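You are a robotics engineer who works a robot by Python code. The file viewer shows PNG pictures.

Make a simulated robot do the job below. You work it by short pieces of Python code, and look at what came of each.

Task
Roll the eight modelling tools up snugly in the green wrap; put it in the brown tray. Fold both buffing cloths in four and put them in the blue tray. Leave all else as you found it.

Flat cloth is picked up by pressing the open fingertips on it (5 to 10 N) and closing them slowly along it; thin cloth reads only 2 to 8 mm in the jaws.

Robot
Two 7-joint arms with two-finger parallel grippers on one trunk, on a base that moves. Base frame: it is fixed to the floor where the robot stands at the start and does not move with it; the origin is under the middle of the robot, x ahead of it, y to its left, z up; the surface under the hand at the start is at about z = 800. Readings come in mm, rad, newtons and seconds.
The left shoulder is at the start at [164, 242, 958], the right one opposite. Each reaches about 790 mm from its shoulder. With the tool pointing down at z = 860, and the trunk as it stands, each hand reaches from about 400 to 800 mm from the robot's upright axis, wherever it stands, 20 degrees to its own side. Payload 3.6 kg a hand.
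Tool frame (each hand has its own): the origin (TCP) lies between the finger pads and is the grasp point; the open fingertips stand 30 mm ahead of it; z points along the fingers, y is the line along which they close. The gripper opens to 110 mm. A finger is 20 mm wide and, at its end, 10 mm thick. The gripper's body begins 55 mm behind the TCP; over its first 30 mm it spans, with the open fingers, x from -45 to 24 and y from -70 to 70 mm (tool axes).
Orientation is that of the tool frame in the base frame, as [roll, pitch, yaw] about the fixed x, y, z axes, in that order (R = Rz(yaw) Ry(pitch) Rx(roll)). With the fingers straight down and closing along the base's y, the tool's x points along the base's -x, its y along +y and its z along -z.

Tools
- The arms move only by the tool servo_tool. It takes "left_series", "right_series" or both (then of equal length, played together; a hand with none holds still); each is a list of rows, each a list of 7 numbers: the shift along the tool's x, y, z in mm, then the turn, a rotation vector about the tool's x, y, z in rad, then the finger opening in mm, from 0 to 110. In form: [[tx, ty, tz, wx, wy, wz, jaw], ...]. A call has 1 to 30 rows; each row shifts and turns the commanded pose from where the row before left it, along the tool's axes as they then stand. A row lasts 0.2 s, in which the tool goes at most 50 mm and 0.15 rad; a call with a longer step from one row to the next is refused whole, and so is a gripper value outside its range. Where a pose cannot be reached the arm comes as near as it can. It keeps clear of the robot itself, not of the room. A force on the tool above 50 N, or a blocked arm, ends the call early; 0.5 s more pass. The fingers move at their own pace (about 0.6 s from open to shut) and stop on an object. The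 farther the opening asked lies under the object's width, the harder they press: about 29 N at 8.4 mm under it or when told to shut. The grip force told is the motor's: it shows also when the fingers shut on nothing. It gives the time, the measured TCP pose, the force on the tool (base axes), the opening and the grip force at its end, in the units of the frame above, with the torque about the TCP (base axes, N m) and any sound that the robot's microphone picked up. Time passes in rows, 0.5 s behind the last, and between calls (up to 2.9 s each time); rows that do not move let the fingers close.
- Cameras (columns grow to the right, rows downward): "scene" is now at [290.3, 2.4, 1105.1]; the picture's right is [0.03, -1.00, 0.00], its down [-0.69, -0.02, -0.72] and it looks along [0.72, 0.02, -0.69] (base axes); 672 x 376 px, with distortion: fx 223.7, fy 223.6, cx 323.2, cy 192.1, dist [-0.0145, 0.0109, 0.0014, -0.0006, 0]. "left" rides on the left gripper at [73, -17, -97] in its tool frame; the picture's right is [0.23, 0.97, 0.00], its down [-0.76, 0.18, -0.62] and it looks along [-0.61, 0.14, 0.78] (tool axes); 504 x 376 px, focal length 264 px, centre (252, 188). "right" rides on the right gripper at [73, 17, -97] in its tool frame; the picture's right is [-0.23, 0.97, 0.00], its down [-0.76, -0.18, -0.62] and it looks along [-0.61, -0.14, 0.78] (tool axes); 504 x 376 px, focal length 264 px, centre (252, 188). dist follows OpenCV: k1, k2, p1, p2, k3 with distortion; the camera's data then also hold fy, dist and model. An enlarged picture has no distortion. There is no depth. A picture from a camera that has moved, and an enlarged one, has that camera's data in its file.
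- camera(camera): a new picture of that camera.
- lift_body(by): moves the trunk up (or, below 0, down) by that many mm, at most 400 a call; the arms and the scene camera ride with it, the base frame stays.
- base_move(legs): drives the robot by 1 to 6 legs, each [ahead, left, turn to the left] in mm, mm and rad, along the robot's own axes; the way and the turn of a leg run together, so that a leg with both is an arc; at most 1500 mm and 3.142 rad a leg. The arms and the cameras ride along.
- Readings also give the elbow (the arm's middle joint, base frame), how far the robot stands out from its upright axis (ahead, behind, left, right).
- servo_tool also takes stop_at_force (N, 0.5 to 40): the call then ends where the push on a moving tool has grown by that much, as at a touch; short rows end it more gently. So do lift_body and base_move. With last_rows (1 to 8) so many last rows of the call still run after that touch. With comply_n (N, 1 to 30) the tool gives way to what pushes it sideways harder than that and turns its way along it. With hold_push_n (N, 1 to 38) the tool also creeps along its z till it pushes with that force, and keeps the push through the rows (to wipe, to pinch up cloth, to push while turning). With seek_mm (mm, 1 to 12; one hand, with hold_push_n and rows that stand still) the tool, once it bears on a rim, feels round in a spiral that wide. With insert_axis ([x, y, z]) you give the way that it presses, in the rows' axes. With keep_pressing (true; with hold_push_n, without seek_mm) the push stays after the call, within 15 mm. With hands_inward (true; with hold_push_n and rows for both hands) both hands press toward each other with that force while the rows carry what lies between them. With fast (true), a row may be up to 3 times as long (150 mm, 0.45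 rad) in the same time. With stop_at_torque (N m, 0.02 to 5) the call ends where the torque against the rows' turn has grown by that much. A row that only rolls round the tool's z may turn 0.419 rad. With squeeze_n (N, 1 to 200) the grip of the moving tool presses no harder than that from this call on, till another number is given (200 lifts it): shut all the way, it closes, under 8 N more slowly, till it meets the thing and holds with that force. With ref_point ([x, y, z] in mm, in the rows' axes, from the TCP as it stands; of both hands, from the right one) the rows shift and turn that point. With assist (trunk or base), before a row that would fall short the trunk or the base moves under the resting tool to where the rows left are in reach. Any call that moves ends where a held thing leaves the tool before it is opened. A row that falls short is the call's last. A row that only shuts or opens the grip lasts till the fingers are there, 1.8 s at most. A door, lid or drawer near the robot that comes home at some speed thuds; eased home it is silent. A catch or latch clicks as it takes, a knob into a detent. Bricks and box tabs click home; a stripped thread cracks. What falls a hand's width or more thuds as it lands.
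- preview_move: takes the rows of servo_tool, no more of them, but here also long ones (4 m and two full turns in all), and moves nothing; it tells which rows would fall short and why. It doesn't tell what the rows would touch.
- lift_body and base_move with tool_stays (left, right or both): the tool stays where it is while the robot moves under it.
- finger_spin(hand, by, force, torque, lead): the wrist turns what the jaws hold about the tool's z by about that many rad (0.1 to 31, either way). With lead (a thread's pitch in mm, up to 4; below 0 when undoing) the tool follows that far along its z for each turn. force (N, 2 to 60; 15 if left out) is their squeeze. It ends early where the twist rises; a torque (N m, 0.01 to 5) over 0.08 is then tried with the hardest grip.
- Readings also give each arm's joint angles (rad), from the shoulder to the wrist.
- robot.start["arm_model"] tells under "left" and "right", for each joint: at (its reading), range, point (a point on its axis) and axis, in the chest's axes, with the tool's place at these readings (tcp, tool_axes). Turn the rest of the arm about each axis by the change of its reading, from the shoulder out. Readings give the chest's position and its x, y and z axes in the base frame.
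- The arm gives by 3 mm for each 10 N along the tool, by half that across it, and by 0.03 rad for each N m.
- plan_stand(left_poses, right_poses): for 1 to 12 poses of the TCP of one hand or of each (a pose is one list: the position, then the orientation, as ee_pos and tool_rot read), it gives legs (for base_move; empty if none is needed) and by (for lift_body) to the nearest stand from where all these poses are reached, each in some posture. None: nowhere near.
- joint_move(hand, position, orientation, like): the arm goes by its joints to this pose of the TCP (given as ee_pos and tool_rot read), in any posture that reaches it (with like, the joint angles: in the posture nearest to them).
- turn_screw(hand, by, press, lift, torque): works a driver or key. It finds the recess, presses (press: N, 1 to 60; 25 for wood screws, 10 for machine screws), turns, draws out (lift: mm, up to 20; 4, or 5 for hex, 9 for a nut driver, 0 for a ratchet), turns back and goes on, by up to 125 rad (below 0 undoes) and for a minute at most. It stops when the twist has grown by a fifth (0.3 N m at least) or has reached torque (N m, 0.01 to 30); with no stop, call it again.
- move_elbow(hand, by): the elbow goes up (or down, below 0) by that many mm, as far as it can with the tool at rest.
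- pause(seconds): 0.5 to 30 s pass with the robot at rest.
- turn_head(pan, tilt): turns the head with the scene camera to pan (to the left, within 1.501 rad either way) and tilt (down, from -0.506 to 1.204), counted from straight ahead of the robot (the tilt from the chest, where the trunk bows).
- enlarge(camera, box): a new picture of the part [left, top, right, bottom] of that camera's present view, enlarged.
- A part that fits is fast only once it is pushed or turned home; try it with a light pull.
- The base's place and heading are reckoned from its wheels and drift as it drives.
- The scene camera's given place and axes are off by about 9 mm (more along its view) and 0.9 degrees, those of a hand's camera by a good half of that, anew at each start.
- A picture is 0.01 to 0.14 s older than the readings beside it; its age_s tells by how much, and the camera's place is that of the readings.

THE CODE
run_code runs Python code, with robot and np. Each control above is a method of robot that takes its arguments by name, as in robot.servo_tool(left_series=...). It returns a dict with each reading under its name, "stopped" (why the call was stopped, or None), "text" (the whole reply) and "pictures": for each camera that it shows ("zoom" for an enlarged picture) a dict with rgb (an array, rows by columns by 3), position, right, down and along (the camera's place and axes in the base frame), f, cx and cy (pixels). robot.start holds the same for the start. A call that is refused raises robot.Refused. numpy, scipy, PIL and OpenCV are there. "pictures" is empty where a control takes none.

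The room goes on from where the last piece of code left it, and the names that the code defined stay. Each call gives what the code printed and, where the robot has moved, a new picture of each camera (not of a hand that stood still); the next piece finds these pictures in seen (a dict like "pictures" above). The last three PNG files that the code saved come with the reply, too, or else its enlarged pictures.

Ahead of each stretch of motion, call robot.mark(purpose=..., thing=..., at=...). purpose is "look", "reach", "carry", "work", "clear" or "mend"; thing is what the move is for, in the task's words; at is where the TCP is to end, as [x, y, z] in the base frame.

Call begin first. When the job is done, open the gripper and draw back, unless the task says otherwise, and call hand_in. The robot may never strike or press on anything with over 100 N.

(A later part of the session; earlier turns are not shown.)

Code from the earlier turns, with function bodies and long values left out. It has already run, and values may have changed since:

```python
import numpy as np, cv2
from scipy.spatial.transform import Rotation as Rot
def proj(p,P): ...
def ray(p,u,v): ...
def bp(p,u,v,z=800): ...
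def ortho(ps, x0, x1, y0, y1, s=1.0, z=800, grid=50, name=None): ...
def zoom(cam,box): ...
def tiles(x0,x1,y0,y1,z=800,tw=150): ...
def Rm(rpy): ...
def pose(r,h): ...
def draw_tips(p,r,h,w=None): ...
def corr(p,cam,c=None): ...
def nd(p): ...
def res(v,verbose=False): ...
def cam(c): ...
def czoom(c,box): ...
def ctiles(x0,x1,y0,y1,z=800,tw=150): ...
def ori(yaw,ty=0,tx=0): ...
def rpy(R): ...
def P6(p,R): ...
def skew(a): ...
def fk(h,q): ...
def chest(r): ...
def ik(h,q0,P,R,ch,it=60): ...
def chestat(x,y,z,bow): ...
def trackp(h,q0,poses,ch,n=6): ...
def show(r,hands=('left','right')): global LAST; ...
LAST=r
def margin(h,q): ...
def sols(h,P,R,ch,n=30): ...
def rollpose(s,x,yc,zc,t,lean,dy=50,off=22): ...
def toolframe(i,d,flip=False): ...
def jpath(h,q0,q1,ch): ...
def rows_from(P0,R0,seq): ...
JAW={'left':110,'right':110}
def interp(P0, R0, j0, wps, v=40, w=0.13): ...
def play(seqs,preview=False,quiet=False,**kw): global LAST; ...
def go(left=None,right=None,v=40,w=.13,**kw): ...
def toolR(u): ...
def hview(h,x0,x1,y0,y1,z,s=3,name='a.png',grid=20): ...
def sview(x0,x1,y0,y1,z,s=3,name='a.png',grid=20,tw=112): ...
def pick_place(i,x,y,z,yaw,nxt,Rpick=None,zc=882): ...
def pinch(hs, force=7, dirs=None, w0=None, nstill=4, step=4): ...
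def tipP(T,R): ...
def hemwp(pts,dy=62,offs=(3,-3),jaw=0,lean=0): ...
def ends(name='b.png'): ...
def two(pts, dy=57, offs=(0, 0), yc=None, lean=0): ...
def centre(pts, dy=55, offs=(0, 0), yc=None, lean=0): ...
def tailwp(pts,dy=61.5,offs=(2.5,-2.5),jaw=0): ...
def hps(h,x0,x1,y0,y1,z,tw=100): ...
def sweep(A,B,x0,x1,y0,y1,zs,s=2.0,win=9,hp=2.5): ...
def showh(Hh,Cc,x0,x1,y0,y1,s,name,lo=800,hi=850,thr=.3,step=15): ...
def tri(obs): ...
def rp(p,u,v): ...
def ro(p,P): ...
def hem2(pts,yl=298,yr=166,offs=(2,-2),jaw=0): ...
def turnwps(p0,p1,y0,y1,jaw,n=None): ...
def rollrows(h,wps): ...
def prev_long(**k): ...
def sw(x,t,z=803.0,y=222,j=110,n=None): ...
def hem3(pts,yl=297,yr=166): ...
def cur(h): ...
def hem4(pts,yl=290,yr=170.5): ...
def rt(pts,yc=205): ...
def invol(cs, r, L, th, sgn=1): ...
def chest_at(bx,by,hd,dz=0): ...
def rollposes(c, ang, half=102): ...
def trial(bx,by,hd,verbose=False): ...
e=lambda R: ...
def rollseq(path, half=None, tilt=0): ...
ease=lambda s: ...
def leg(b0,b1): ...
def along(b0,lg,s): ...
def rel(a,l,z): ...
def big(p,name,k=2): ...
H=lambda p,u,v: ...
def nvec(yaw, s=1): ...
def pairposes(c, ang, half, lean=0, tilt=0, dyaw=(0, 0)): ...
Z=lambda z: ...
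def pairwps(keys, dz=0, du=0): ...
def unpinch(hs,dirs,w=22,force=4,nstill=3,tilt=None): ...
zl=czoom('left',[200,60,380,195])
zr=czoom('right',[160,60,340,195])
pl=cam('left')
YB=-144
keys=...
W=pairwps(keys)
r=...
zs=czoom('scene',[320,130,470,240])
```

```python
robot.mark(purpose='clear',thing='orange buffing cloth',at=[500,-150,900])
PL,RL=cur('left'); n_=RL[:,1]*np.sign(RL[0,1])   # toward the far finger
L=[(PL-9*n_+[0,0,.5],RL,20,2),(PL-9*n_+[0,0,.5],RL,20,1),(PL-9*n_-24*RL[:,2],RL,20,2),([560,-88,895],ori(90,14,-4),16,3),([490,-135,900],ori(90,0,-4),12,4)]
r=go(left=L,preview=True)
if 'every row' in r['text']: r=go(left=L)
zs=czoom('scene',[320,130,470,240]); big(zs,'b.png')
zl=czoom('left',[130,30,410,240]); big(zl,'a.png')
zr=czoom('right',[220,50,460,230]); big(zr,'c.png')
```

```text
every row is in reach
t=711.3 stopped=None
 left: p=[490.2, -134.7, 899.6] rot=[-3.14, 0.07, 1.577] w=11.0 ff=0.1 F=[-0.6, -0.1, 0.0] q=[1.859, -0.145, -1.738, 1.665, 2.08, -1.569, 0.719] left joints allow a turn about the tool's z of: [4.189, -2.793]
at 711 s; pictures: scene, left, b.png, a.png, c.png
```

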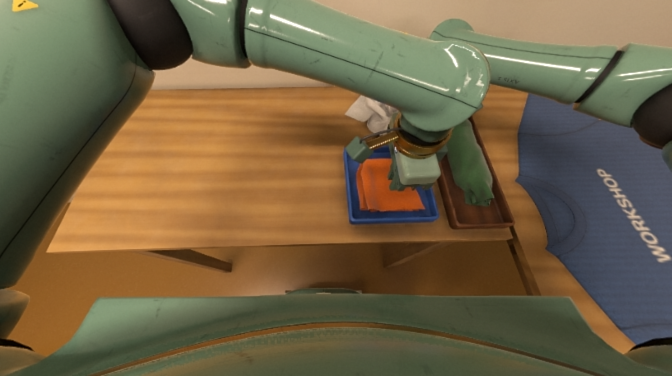

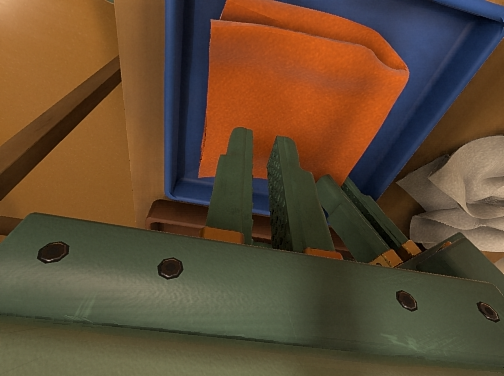

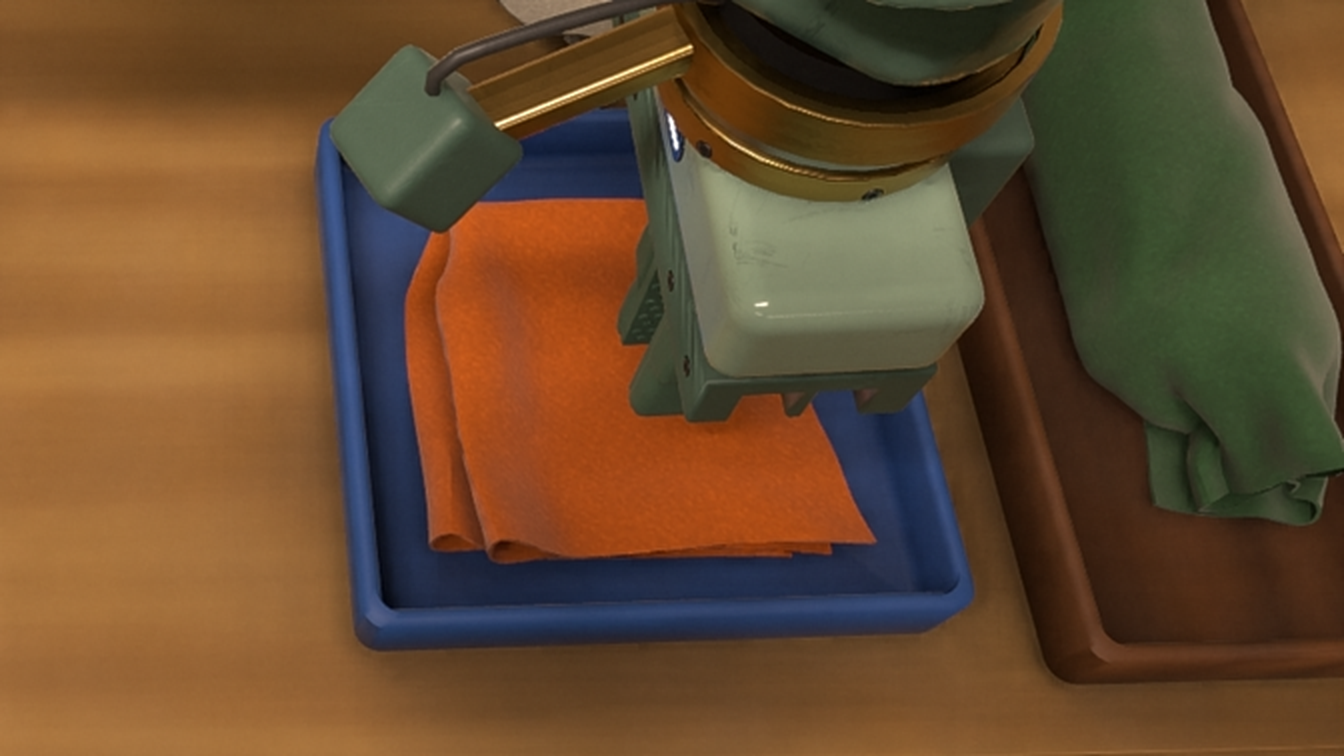

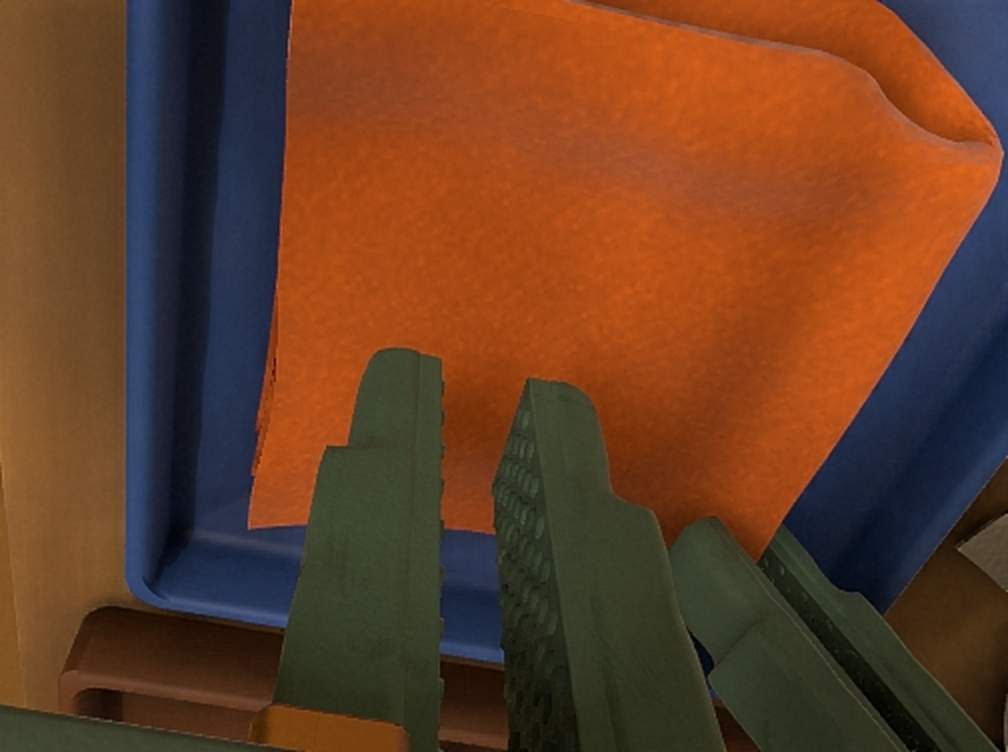

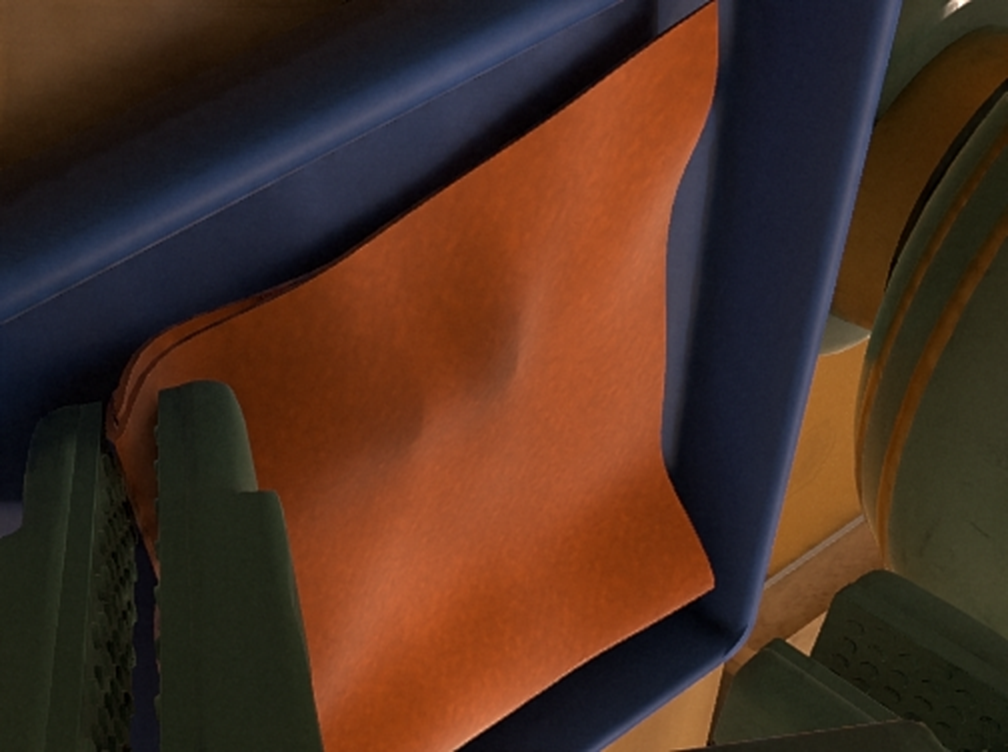

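```python
robot.mark(purpose='clear',thing='orange buffing cloth',at=[600,-190,900])
PR,RR=cur('right'); n_=RR[:,1]*np.sign(RR[0,1])
b=LAST['robot x, y, heading']; dth=np.radians(-16)-b[2]
def pre(P): return np.r_[Rot.from_euler('z',-dth).apply([P[0]-b[0],P[1]-b[1],0])[:2]+b[:2],P[2]]
dd=-np.degrees(dth)
Rr=[(PR-7*n_+[0,0,.5],RR,20,2),(PR-7*n_+[0,0,.5],RR,20,1),(PR-7*n_-24*RR[:,2],RR,20,2),([612,-190,900],ori(-95,14,3),24,3),(pre([635,-205,935]),ori(-118+dd),30,5)]
L=[([500,-90,925],ori(88),20,2),([590,30,945],ori(80),26,5),(pre([715,-40,935]),ori(58+dd),30,6)]
r=go(left=L,right=Rr,preview=True)
if 'every row' in r['text']:
    r=go(left=L,right=Rr,quiet=True)
    robot.mark(purpose='reach',thing='white buffing cloth',at=[690,-130,935])
    r=robot.base_move(legs=[[0,0,float(dth)]]); show(r); print(r['robot x, y, heading'])
    sview(410,860,-290,0,806,s=2.6,name='c.png',grid=20)
    pl=cam('left'); pr=cam('right'); big(pl,'a.png'); big(pr,'b.png')
```

```text
every row is in reach
t=716.0 stopped=None
 left: p=[716.3, -39.1, 934.7] rot=[3.138, 0.0, 1.016] w=30.0 ff=0.1 F=[-0.8, 0.1, 0.2] q=[1.813, 0.422, -1.613, 1.407, 2.201, -1.874, -0.274]
 right: p=[636.4, -203.9, 933.9] rot=[3.141, -0.002, -2.06] w=29.2 ff=0.0 F=[-0.4, 0.3, 0.5] q=[1.84, 0.319, -1.648, 1.475, 2.213, -1.84, 0.382]
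[125.0, 2.4, -0.271]
at 716 s; pictures: scene, right, left, c.png, a.png, b.png
```

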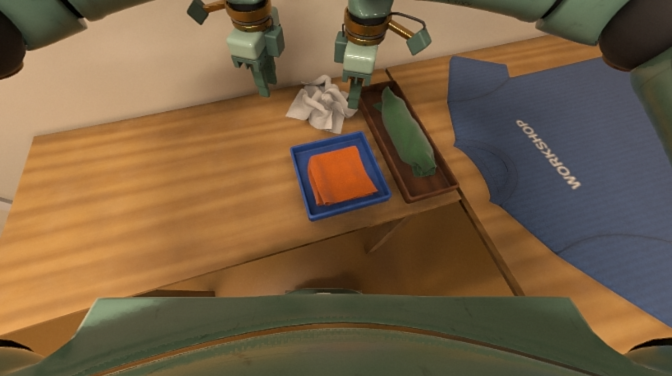

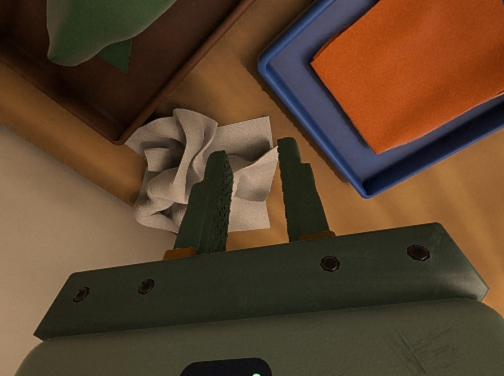

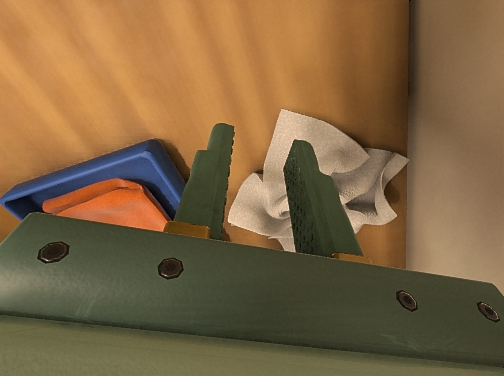

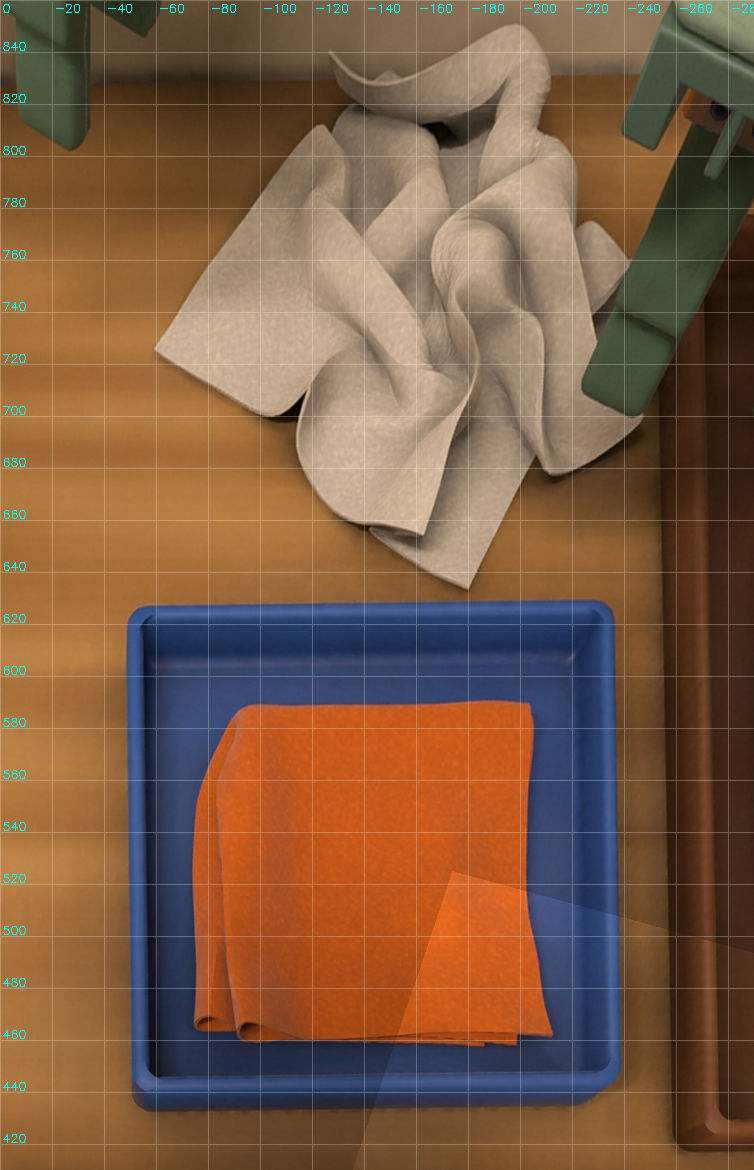

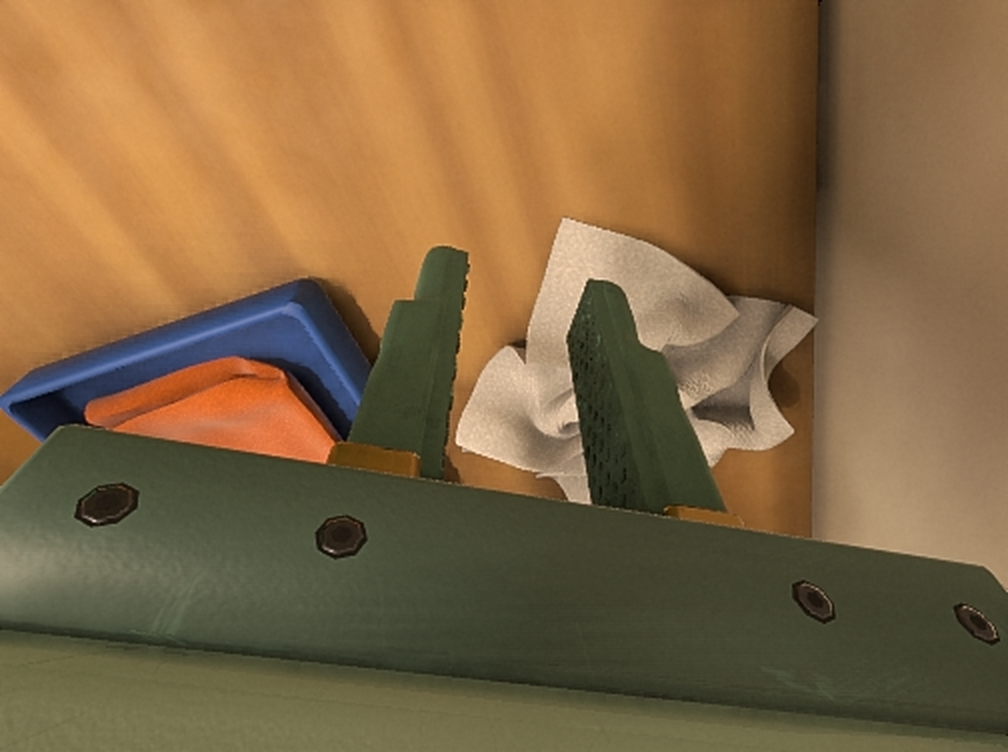

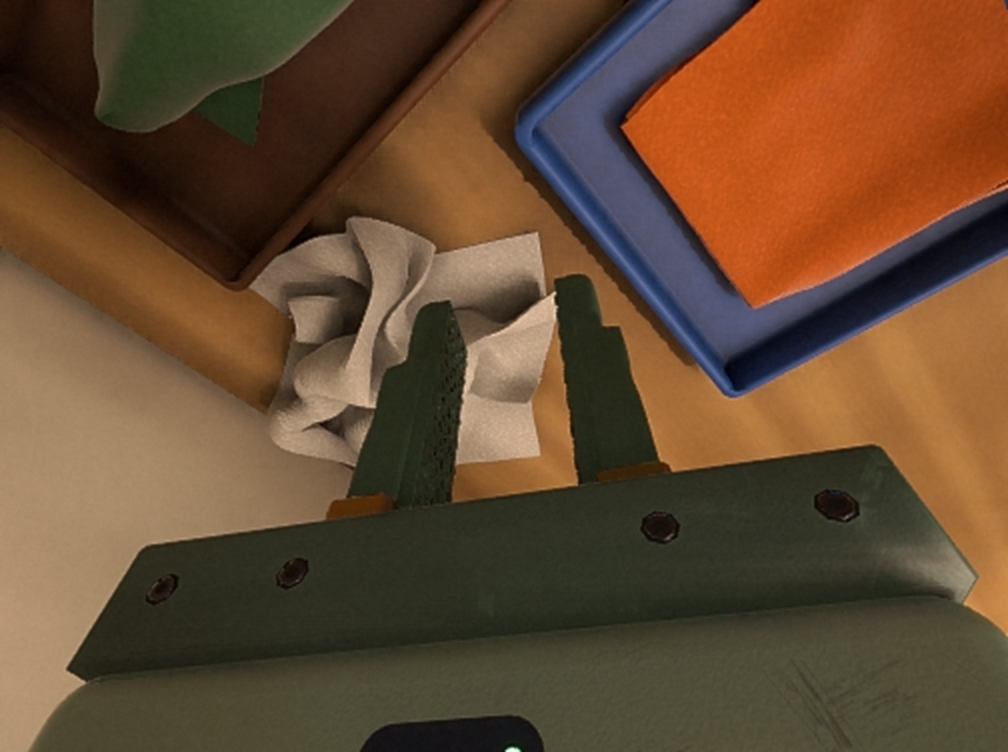

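```python
zs=czoom('scene',[280,90,360,140]); zl=czoom('left',[215,95,415,245]); zr=czoom('right',[190,105,310,240])
big(zs,'a.png'); big(zl,'b.png'); big(zr,'c.png')
pl=cam('left'); pr=cam('right')
print('W1',np.round(bp(pl,282,108.5,801.5),1),'edge',np.round(bp(pl,265,158,801.5),1),np.round(bp(pl,320,120,802),1))
print('W2',np.round(bp(pr,269.3,116,801.5),1),'edge',np.round(bp(pr,273,146,801.5),1),np.round(bp(pr,220,126,801.5),1))
```

```text
W1 [730.6 -64.  801.5] edge [ 701.7 -108.   801.5] [760.5 -85.2 802. ]
W2 [ 637.  -182.8  801.5] edge [ 653.9 -155.6  801.5] [ 679.  -205.7  801.5]
at 716 s; pictures: a.png, b.png, c.png
```

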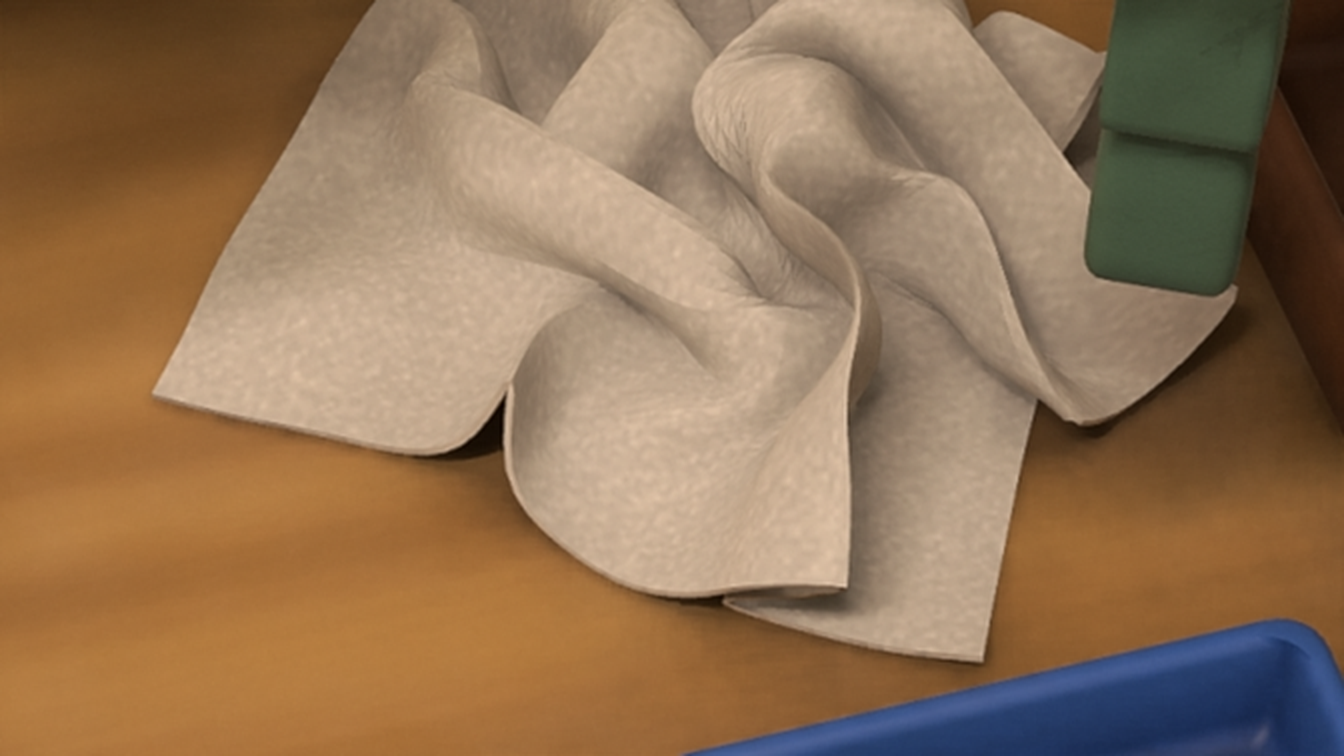

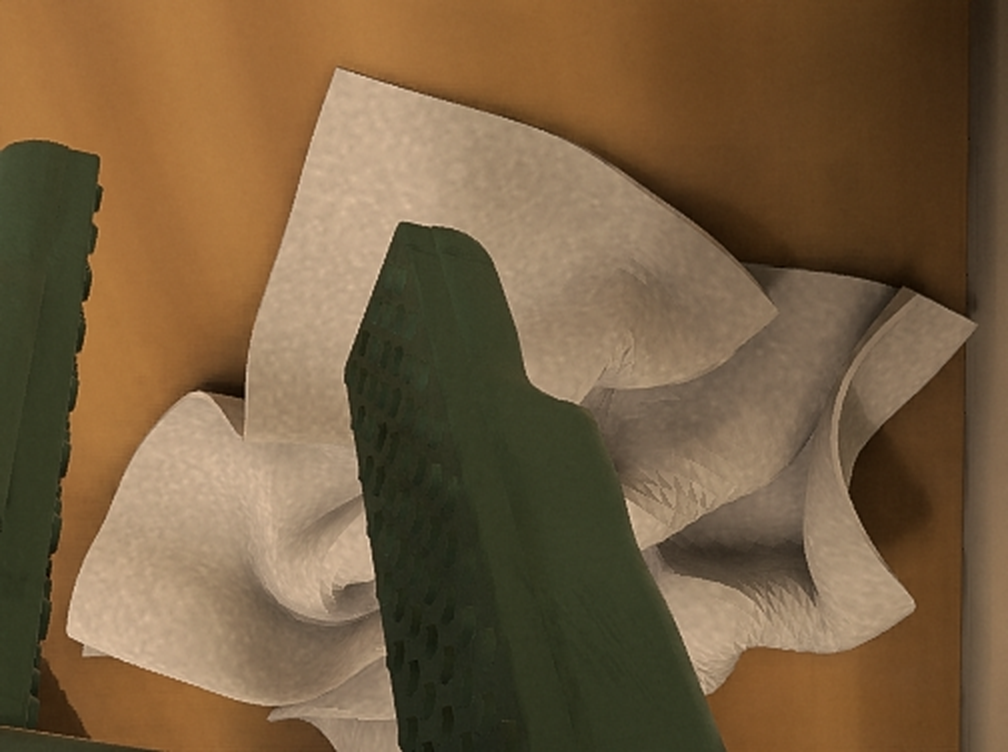

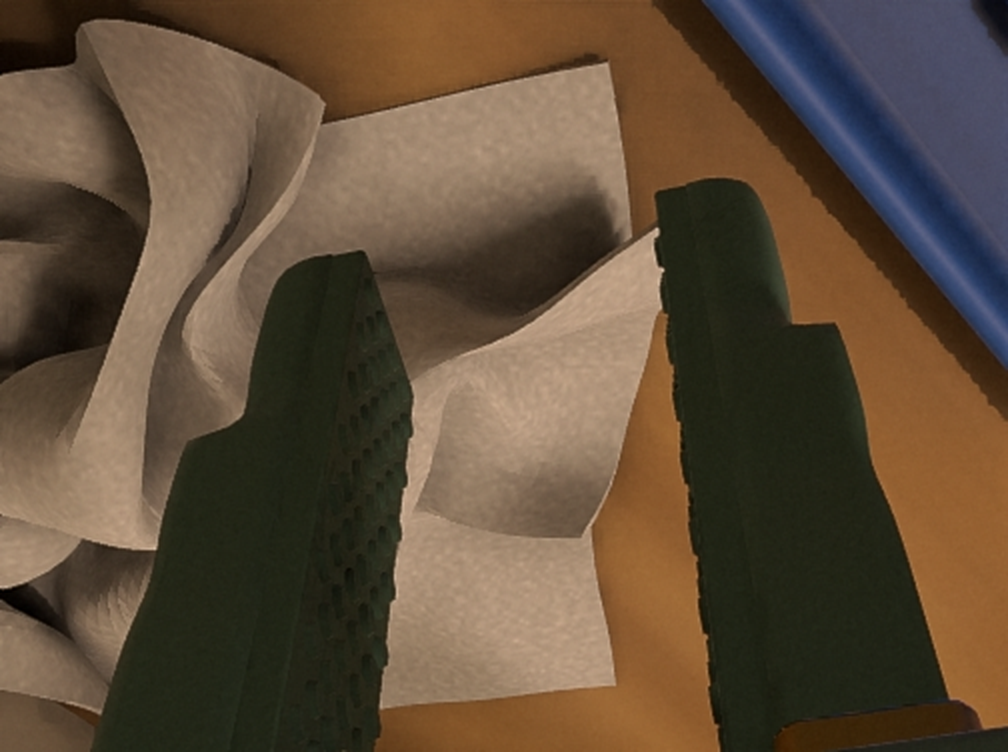

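```python
robot.mark(purpose='reach',thing='white buffing cloth',at=[741,-85,833])
L=[([741,-83,872],ori(56.6),30,3),([741.3,-85.3,845],ori(56.6),30,2),([741.3,-85.3,835.5],ori(56.6),30,2)]
Rr=[([657,-187,878],ori(-122),28,3),([659,-185.5,845],ori(-122),28,2),([659.8,-184.2,834.5],ori(-122),28,2)]
r=go(left=L,right=Rr,preview=True)
if 'every row' in r['text']:
    r=go(left=L,right=Rr)
    def pinch2(hs,force=8.5,dirs=None,nstill=5,last=13,step=3):
        seqs={}
        for h in hs:
            P,R=cur(h); w=JAW[h]; d=np.zeros(3) if not dirs else np.array(dirs[h],float)
            s=[(P,R,w)]*nstill; js=list(np.arange(w-step,last-.1,-step))
            s+=[(P+d*(w-j)/2,R,float(j)) for j in js]
            s+=[(P+d*(w-7)/2,R,0),(P+d*(w-3)/2,R,0),(P+d*(w-3)/2,R,0)]
            seqs[h]=s
        return play(seqs,hold_push_n=force)
    r=pinch2(['left','right'],dirs={'left':nvec(56.6),'right':nvec(-122,-1)})
    ends('a.png')
```

```text
every row is in reach
t=717.8 stopped=None
 left: p=[740.6, -84.7, 835.2] rot=[3.136, 0.002, 0.986] w=30.0 ff=0.0 F=[-0.7, 0.1, 0.5] q=[1.606, 0.206, -1.59, 1.047, 1.976, -1.723, -0.506]
 right: p=[660.1, -183.8, 834.3] rot=[-3.141, 0.002, -2.129] w=29.2 ff=0.1 F=[-0.7, 0.2, 0.9] q=[1.639, 0.197, -1.674, 1.271, 1.986, -1.682, 0.316] left joints allow a turn about the tool's z of: [2.443, -3.84] right joints allow a turn about the tool's z of: [3.142, -3.491]
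t=720.9 stopped=None
 left: p=[751.2, -92.1, 832.1] rot=[3.138, 0.003, 0.99] w=0.0 ff=16.5 F=[-2.4, 1.9, 9.4] q=[1.593, 0.143, -1.571, 0.916, 1.969, -1.721, -0.574]
 right: p=[669.5, -188.7, 831.0] rot=[-3.14, 0.007, -2.124] w=8.6 ff=25.6 F=[-1.4, 1.0, 7.2] q=[1.623, 0.18, -1.66, 1.203, 1.976, -1.679, 0.26] left joints allow a turn about the tool's z of: [2.443, -3.84] right joints allow a turn about the tool's z of: [3.142, -3.316]
at 721 s; pictures: scene, right, left, a.png
```

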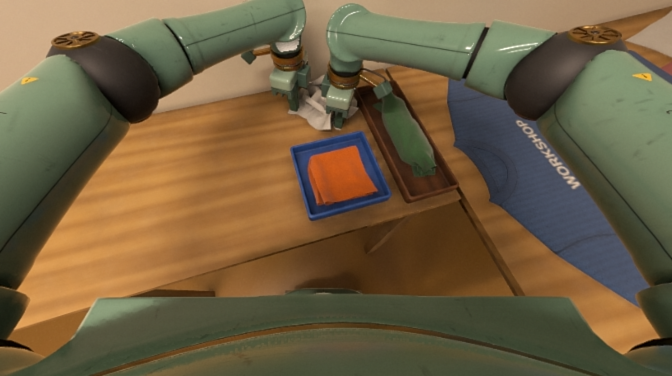

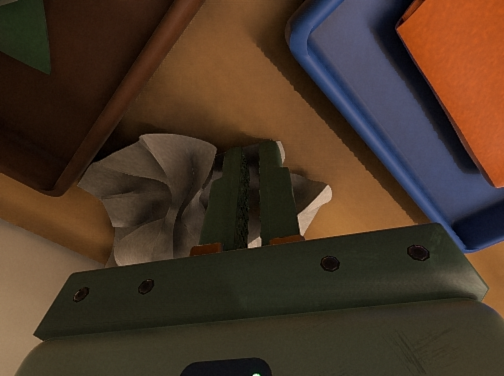

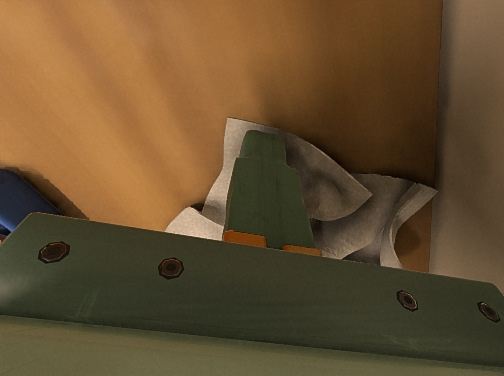

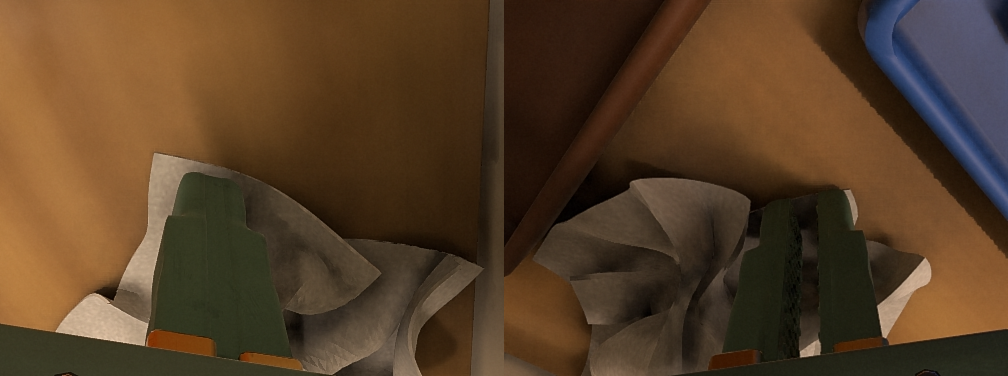

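```python
r=robot.pause(seconds=.5); show(r)
zl=czoom('left',[205,100,325,190]); zr=czoom('right',[190,115,310,205]); zs=czoom('scene',[280,90,360,140])
big(zs,'a.png'); big(zl,'b.png'); big(zr,'c.png')
pl=cam('left'); print('W1',np.round(bp(pl,227,118,801),1))
```

```text
t=721.4 stopped=None
 left: p=[751.2, -92.1, 832.1] rot=[3.138, 0.003, 0.99] w=0.0 ff=16.4 F=[-2.5, 1.8, 9.5] q=[1.593, 0.143, -1.571, 0.916, 1.969, -1.723, -0.574]
 right: p=[669.5, -188.7, 831.0] rot=[-3.14, 0.007, -2.124] w=8.6 ff=25.6 F=[-1.5, 1.0, 7.6] q=[1.623, 0.18, -1.66, 1.204, 1.976, -1.677, 0.26]
W1 [740.6 -70.6 801. ]
at 721 s; pictures: scene, a.png, b.png, c.png
```

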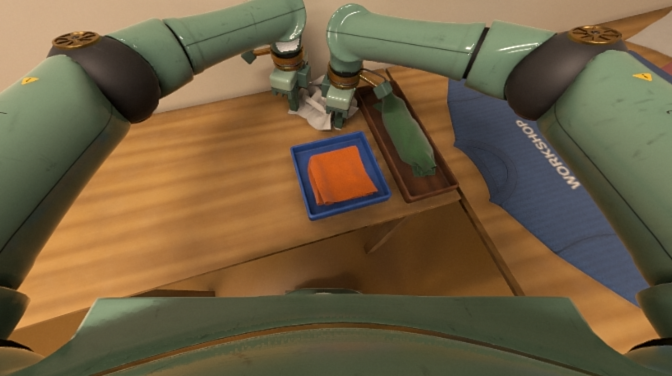

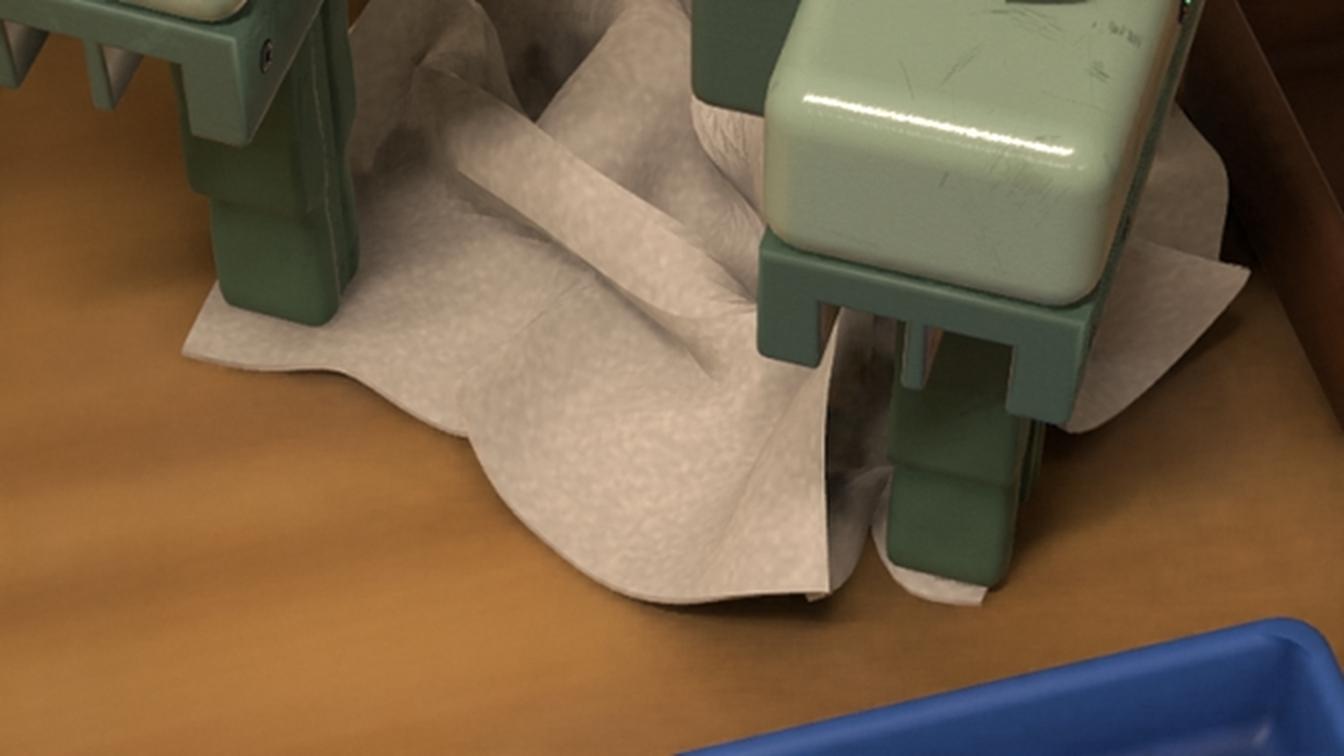

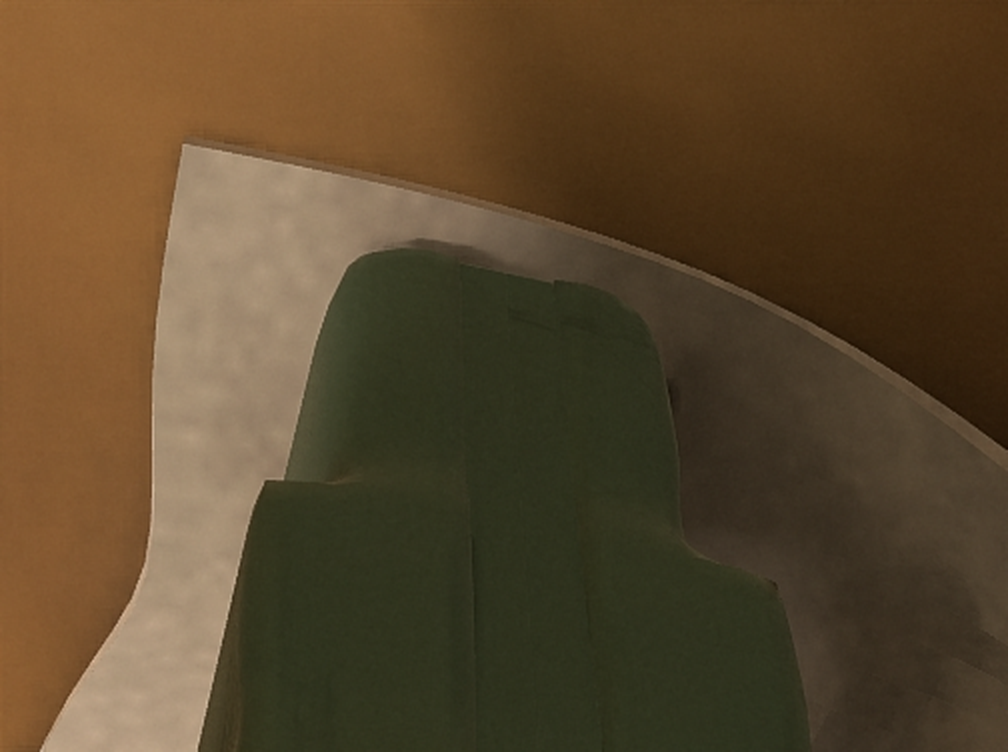

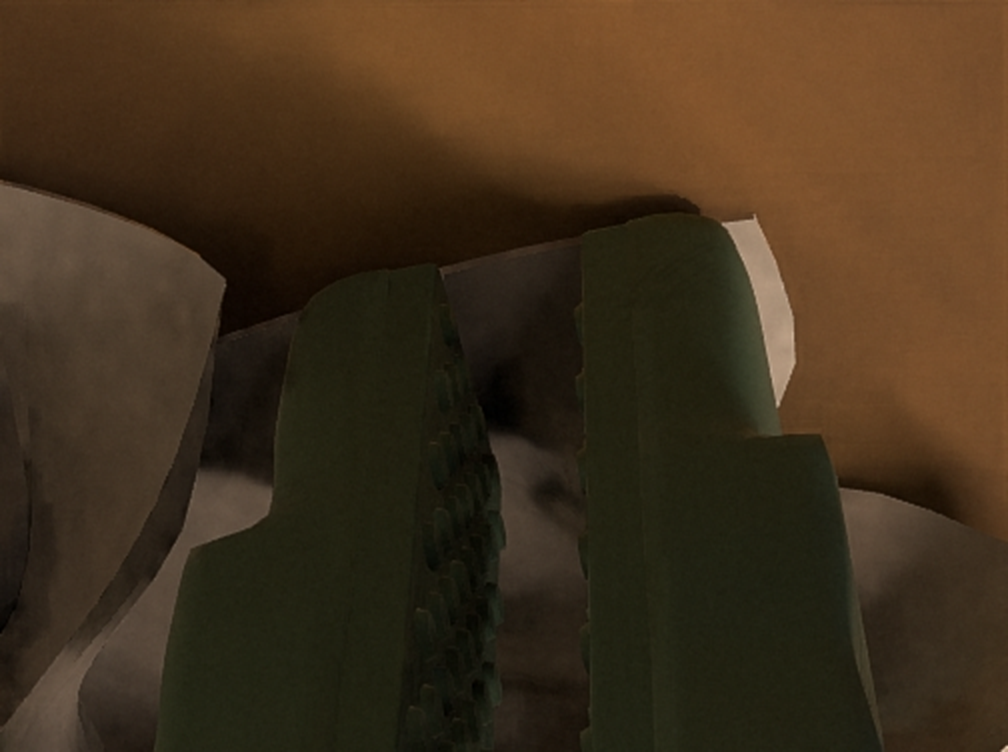

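```python
robot.mark(purpose='mend',thing='white buffing cloth',at=[712,5,832])
PL,RL=cur('left')
L=[(PL,RL,0,1),([746,-62,PL[2]],ori(62),0,3),([712,4,PL[2]],ori(78),0,7)]
r=go(left=L,preview=True)
if 'every row' in r['text']: r=go(left=L,hold_push_n=6); show(r,['right'])
zs=czoom('scene',[230,75,370,160]); big(zs,'a.png')
sview(600,850,-270,70,803,s=3.3,name='c.png',grid=20)
```

```text
every row is in reach
t=724.2 stopped=None
 left: p=[713.7, 2.8, 832.3] rot=[3.137, 0.002, 1.358] w=0.0 ff=17.0 F=[0.3, -1.2, 6.3] q=[1.616, 0.527, -1.641, 1.466, 1.95, -1.679, -0.051] left joints allow a turn about the tool's z of: [2.967, -3.491]
t=724.2 stopped=None
 right: p=[669.8, -188.9, 831.0] rot=[-3.14, 0.007, -2.124] w=8.6 ff=25.4 F=[-1.9, 1.3, 8.0] q=[1.623, 0.182, -1.66, 1.204, 1.977, -1.679, 0.26] left joints allow a turn about the tool's z of: [2.967, -3.491]
at 724 s; pictures: scene, left, a.png, c.png
```

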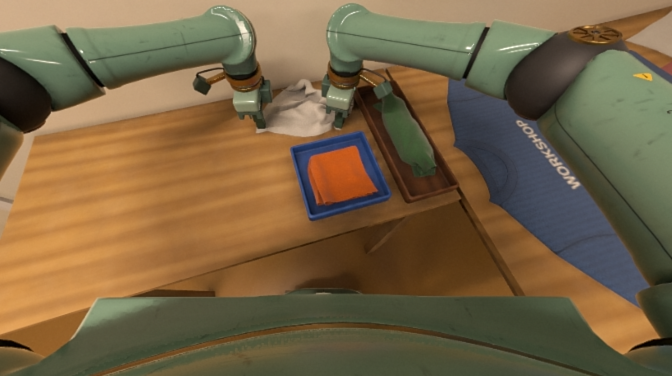

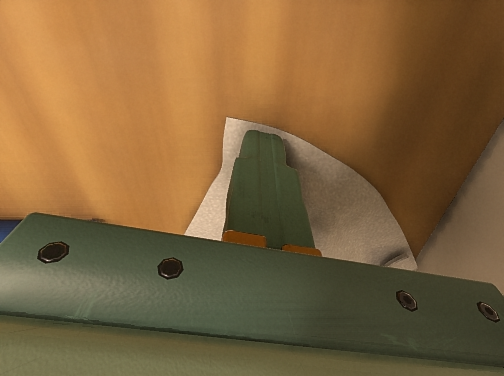

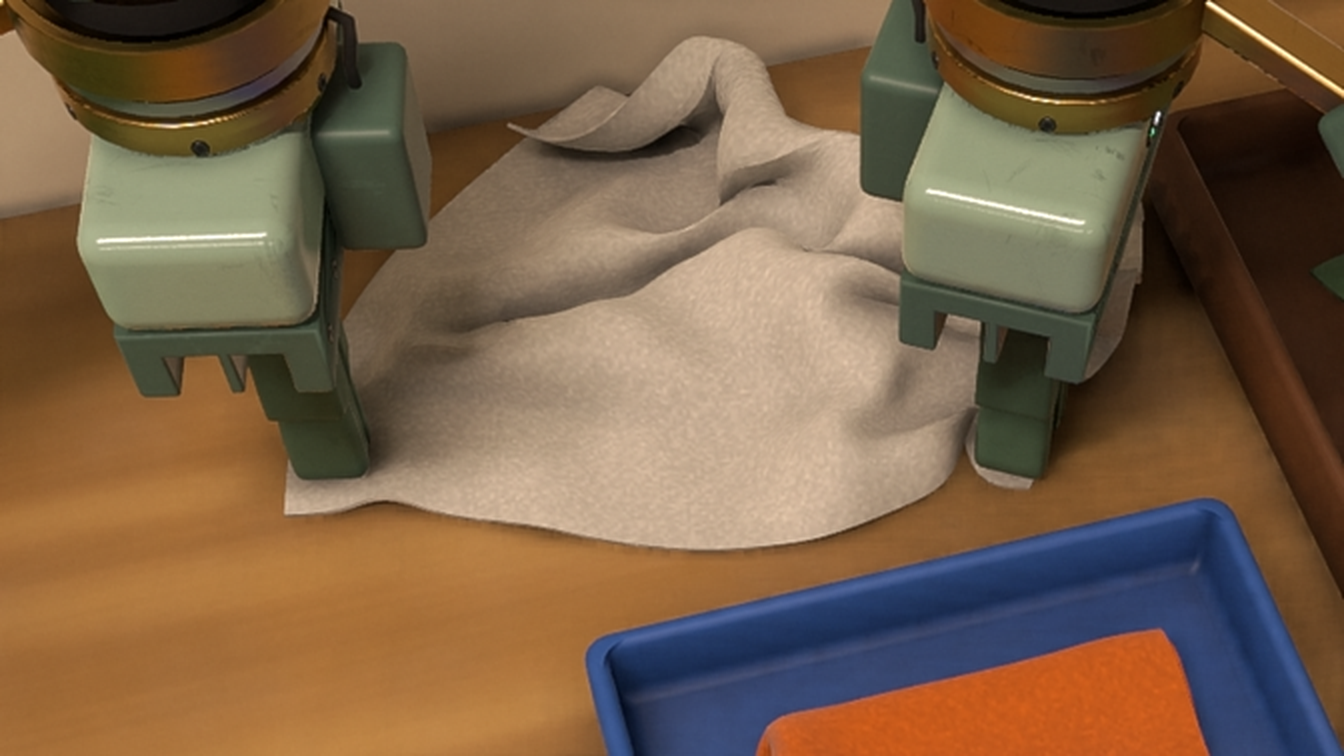

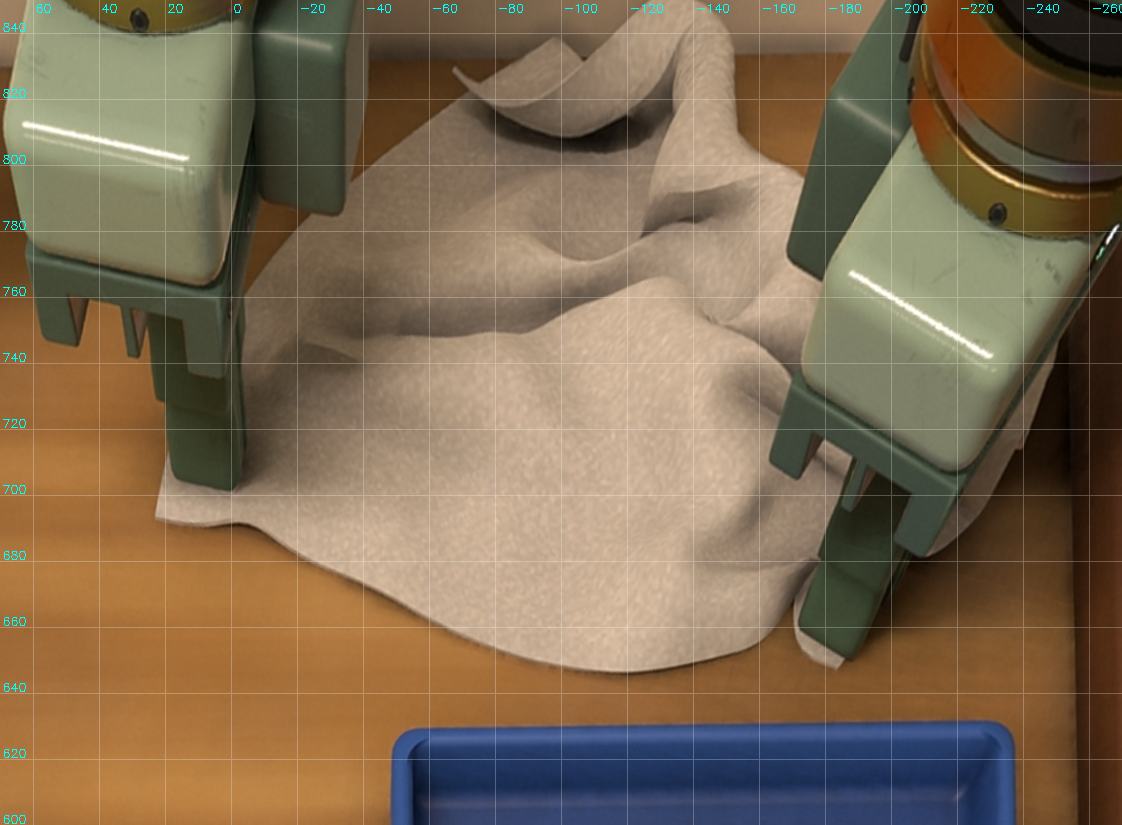

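```python
robot.mark(purpose='mend',thing='white buffing cloth',at=[722,0,875])
PL,RL=cur('left'); PR,RR=cur('right')
L=[(PL+[0,0,14],RL,0,2),([718,4,882],ori(70),50,3)]
Rr=[(PR+[0,0,14],RR,14,2),([668,-190,882],ori(-118),50,3)]
r=go(left=L,right=Rr)
hview('left',670,800,-60,60,803,s=6,name='a.png',grid=10)
hview('right',620,750,-250,-130,803,s=6,name='b.png',grid=10)
zs=czoom('scene',[245,85,365,150]); big(zs,'c.png')
```

```text
t=725.7 stopped=None
 left: p=[718.0, 5.1, 879.2] rot=[-3.135, -0.003, 1.227] w=50.0 ff=0.0 F=[-0.6, 0.0, 0.4] q=[1.698, 0.538, -1.614, 1.482, 2.072, -1.794, -0.136]
 right: p=[668.4, -190.7, 878.8] rot=[-3.142, -0.007, -2.061] w=49.6 ff=0.2 F=[-0.4, 0.0, 0.3] q=[1.71, 0.199, -1.637, 1.257, 2.084, -1.785, 0.267] left joints allow a turn about the tool's z of: [3.316, -3.665] right joints allow a turn about the tool's z of: [3.316, -3.491]
at 726 s; pictures: scene, right, left, a.png, b.png, c.png
```

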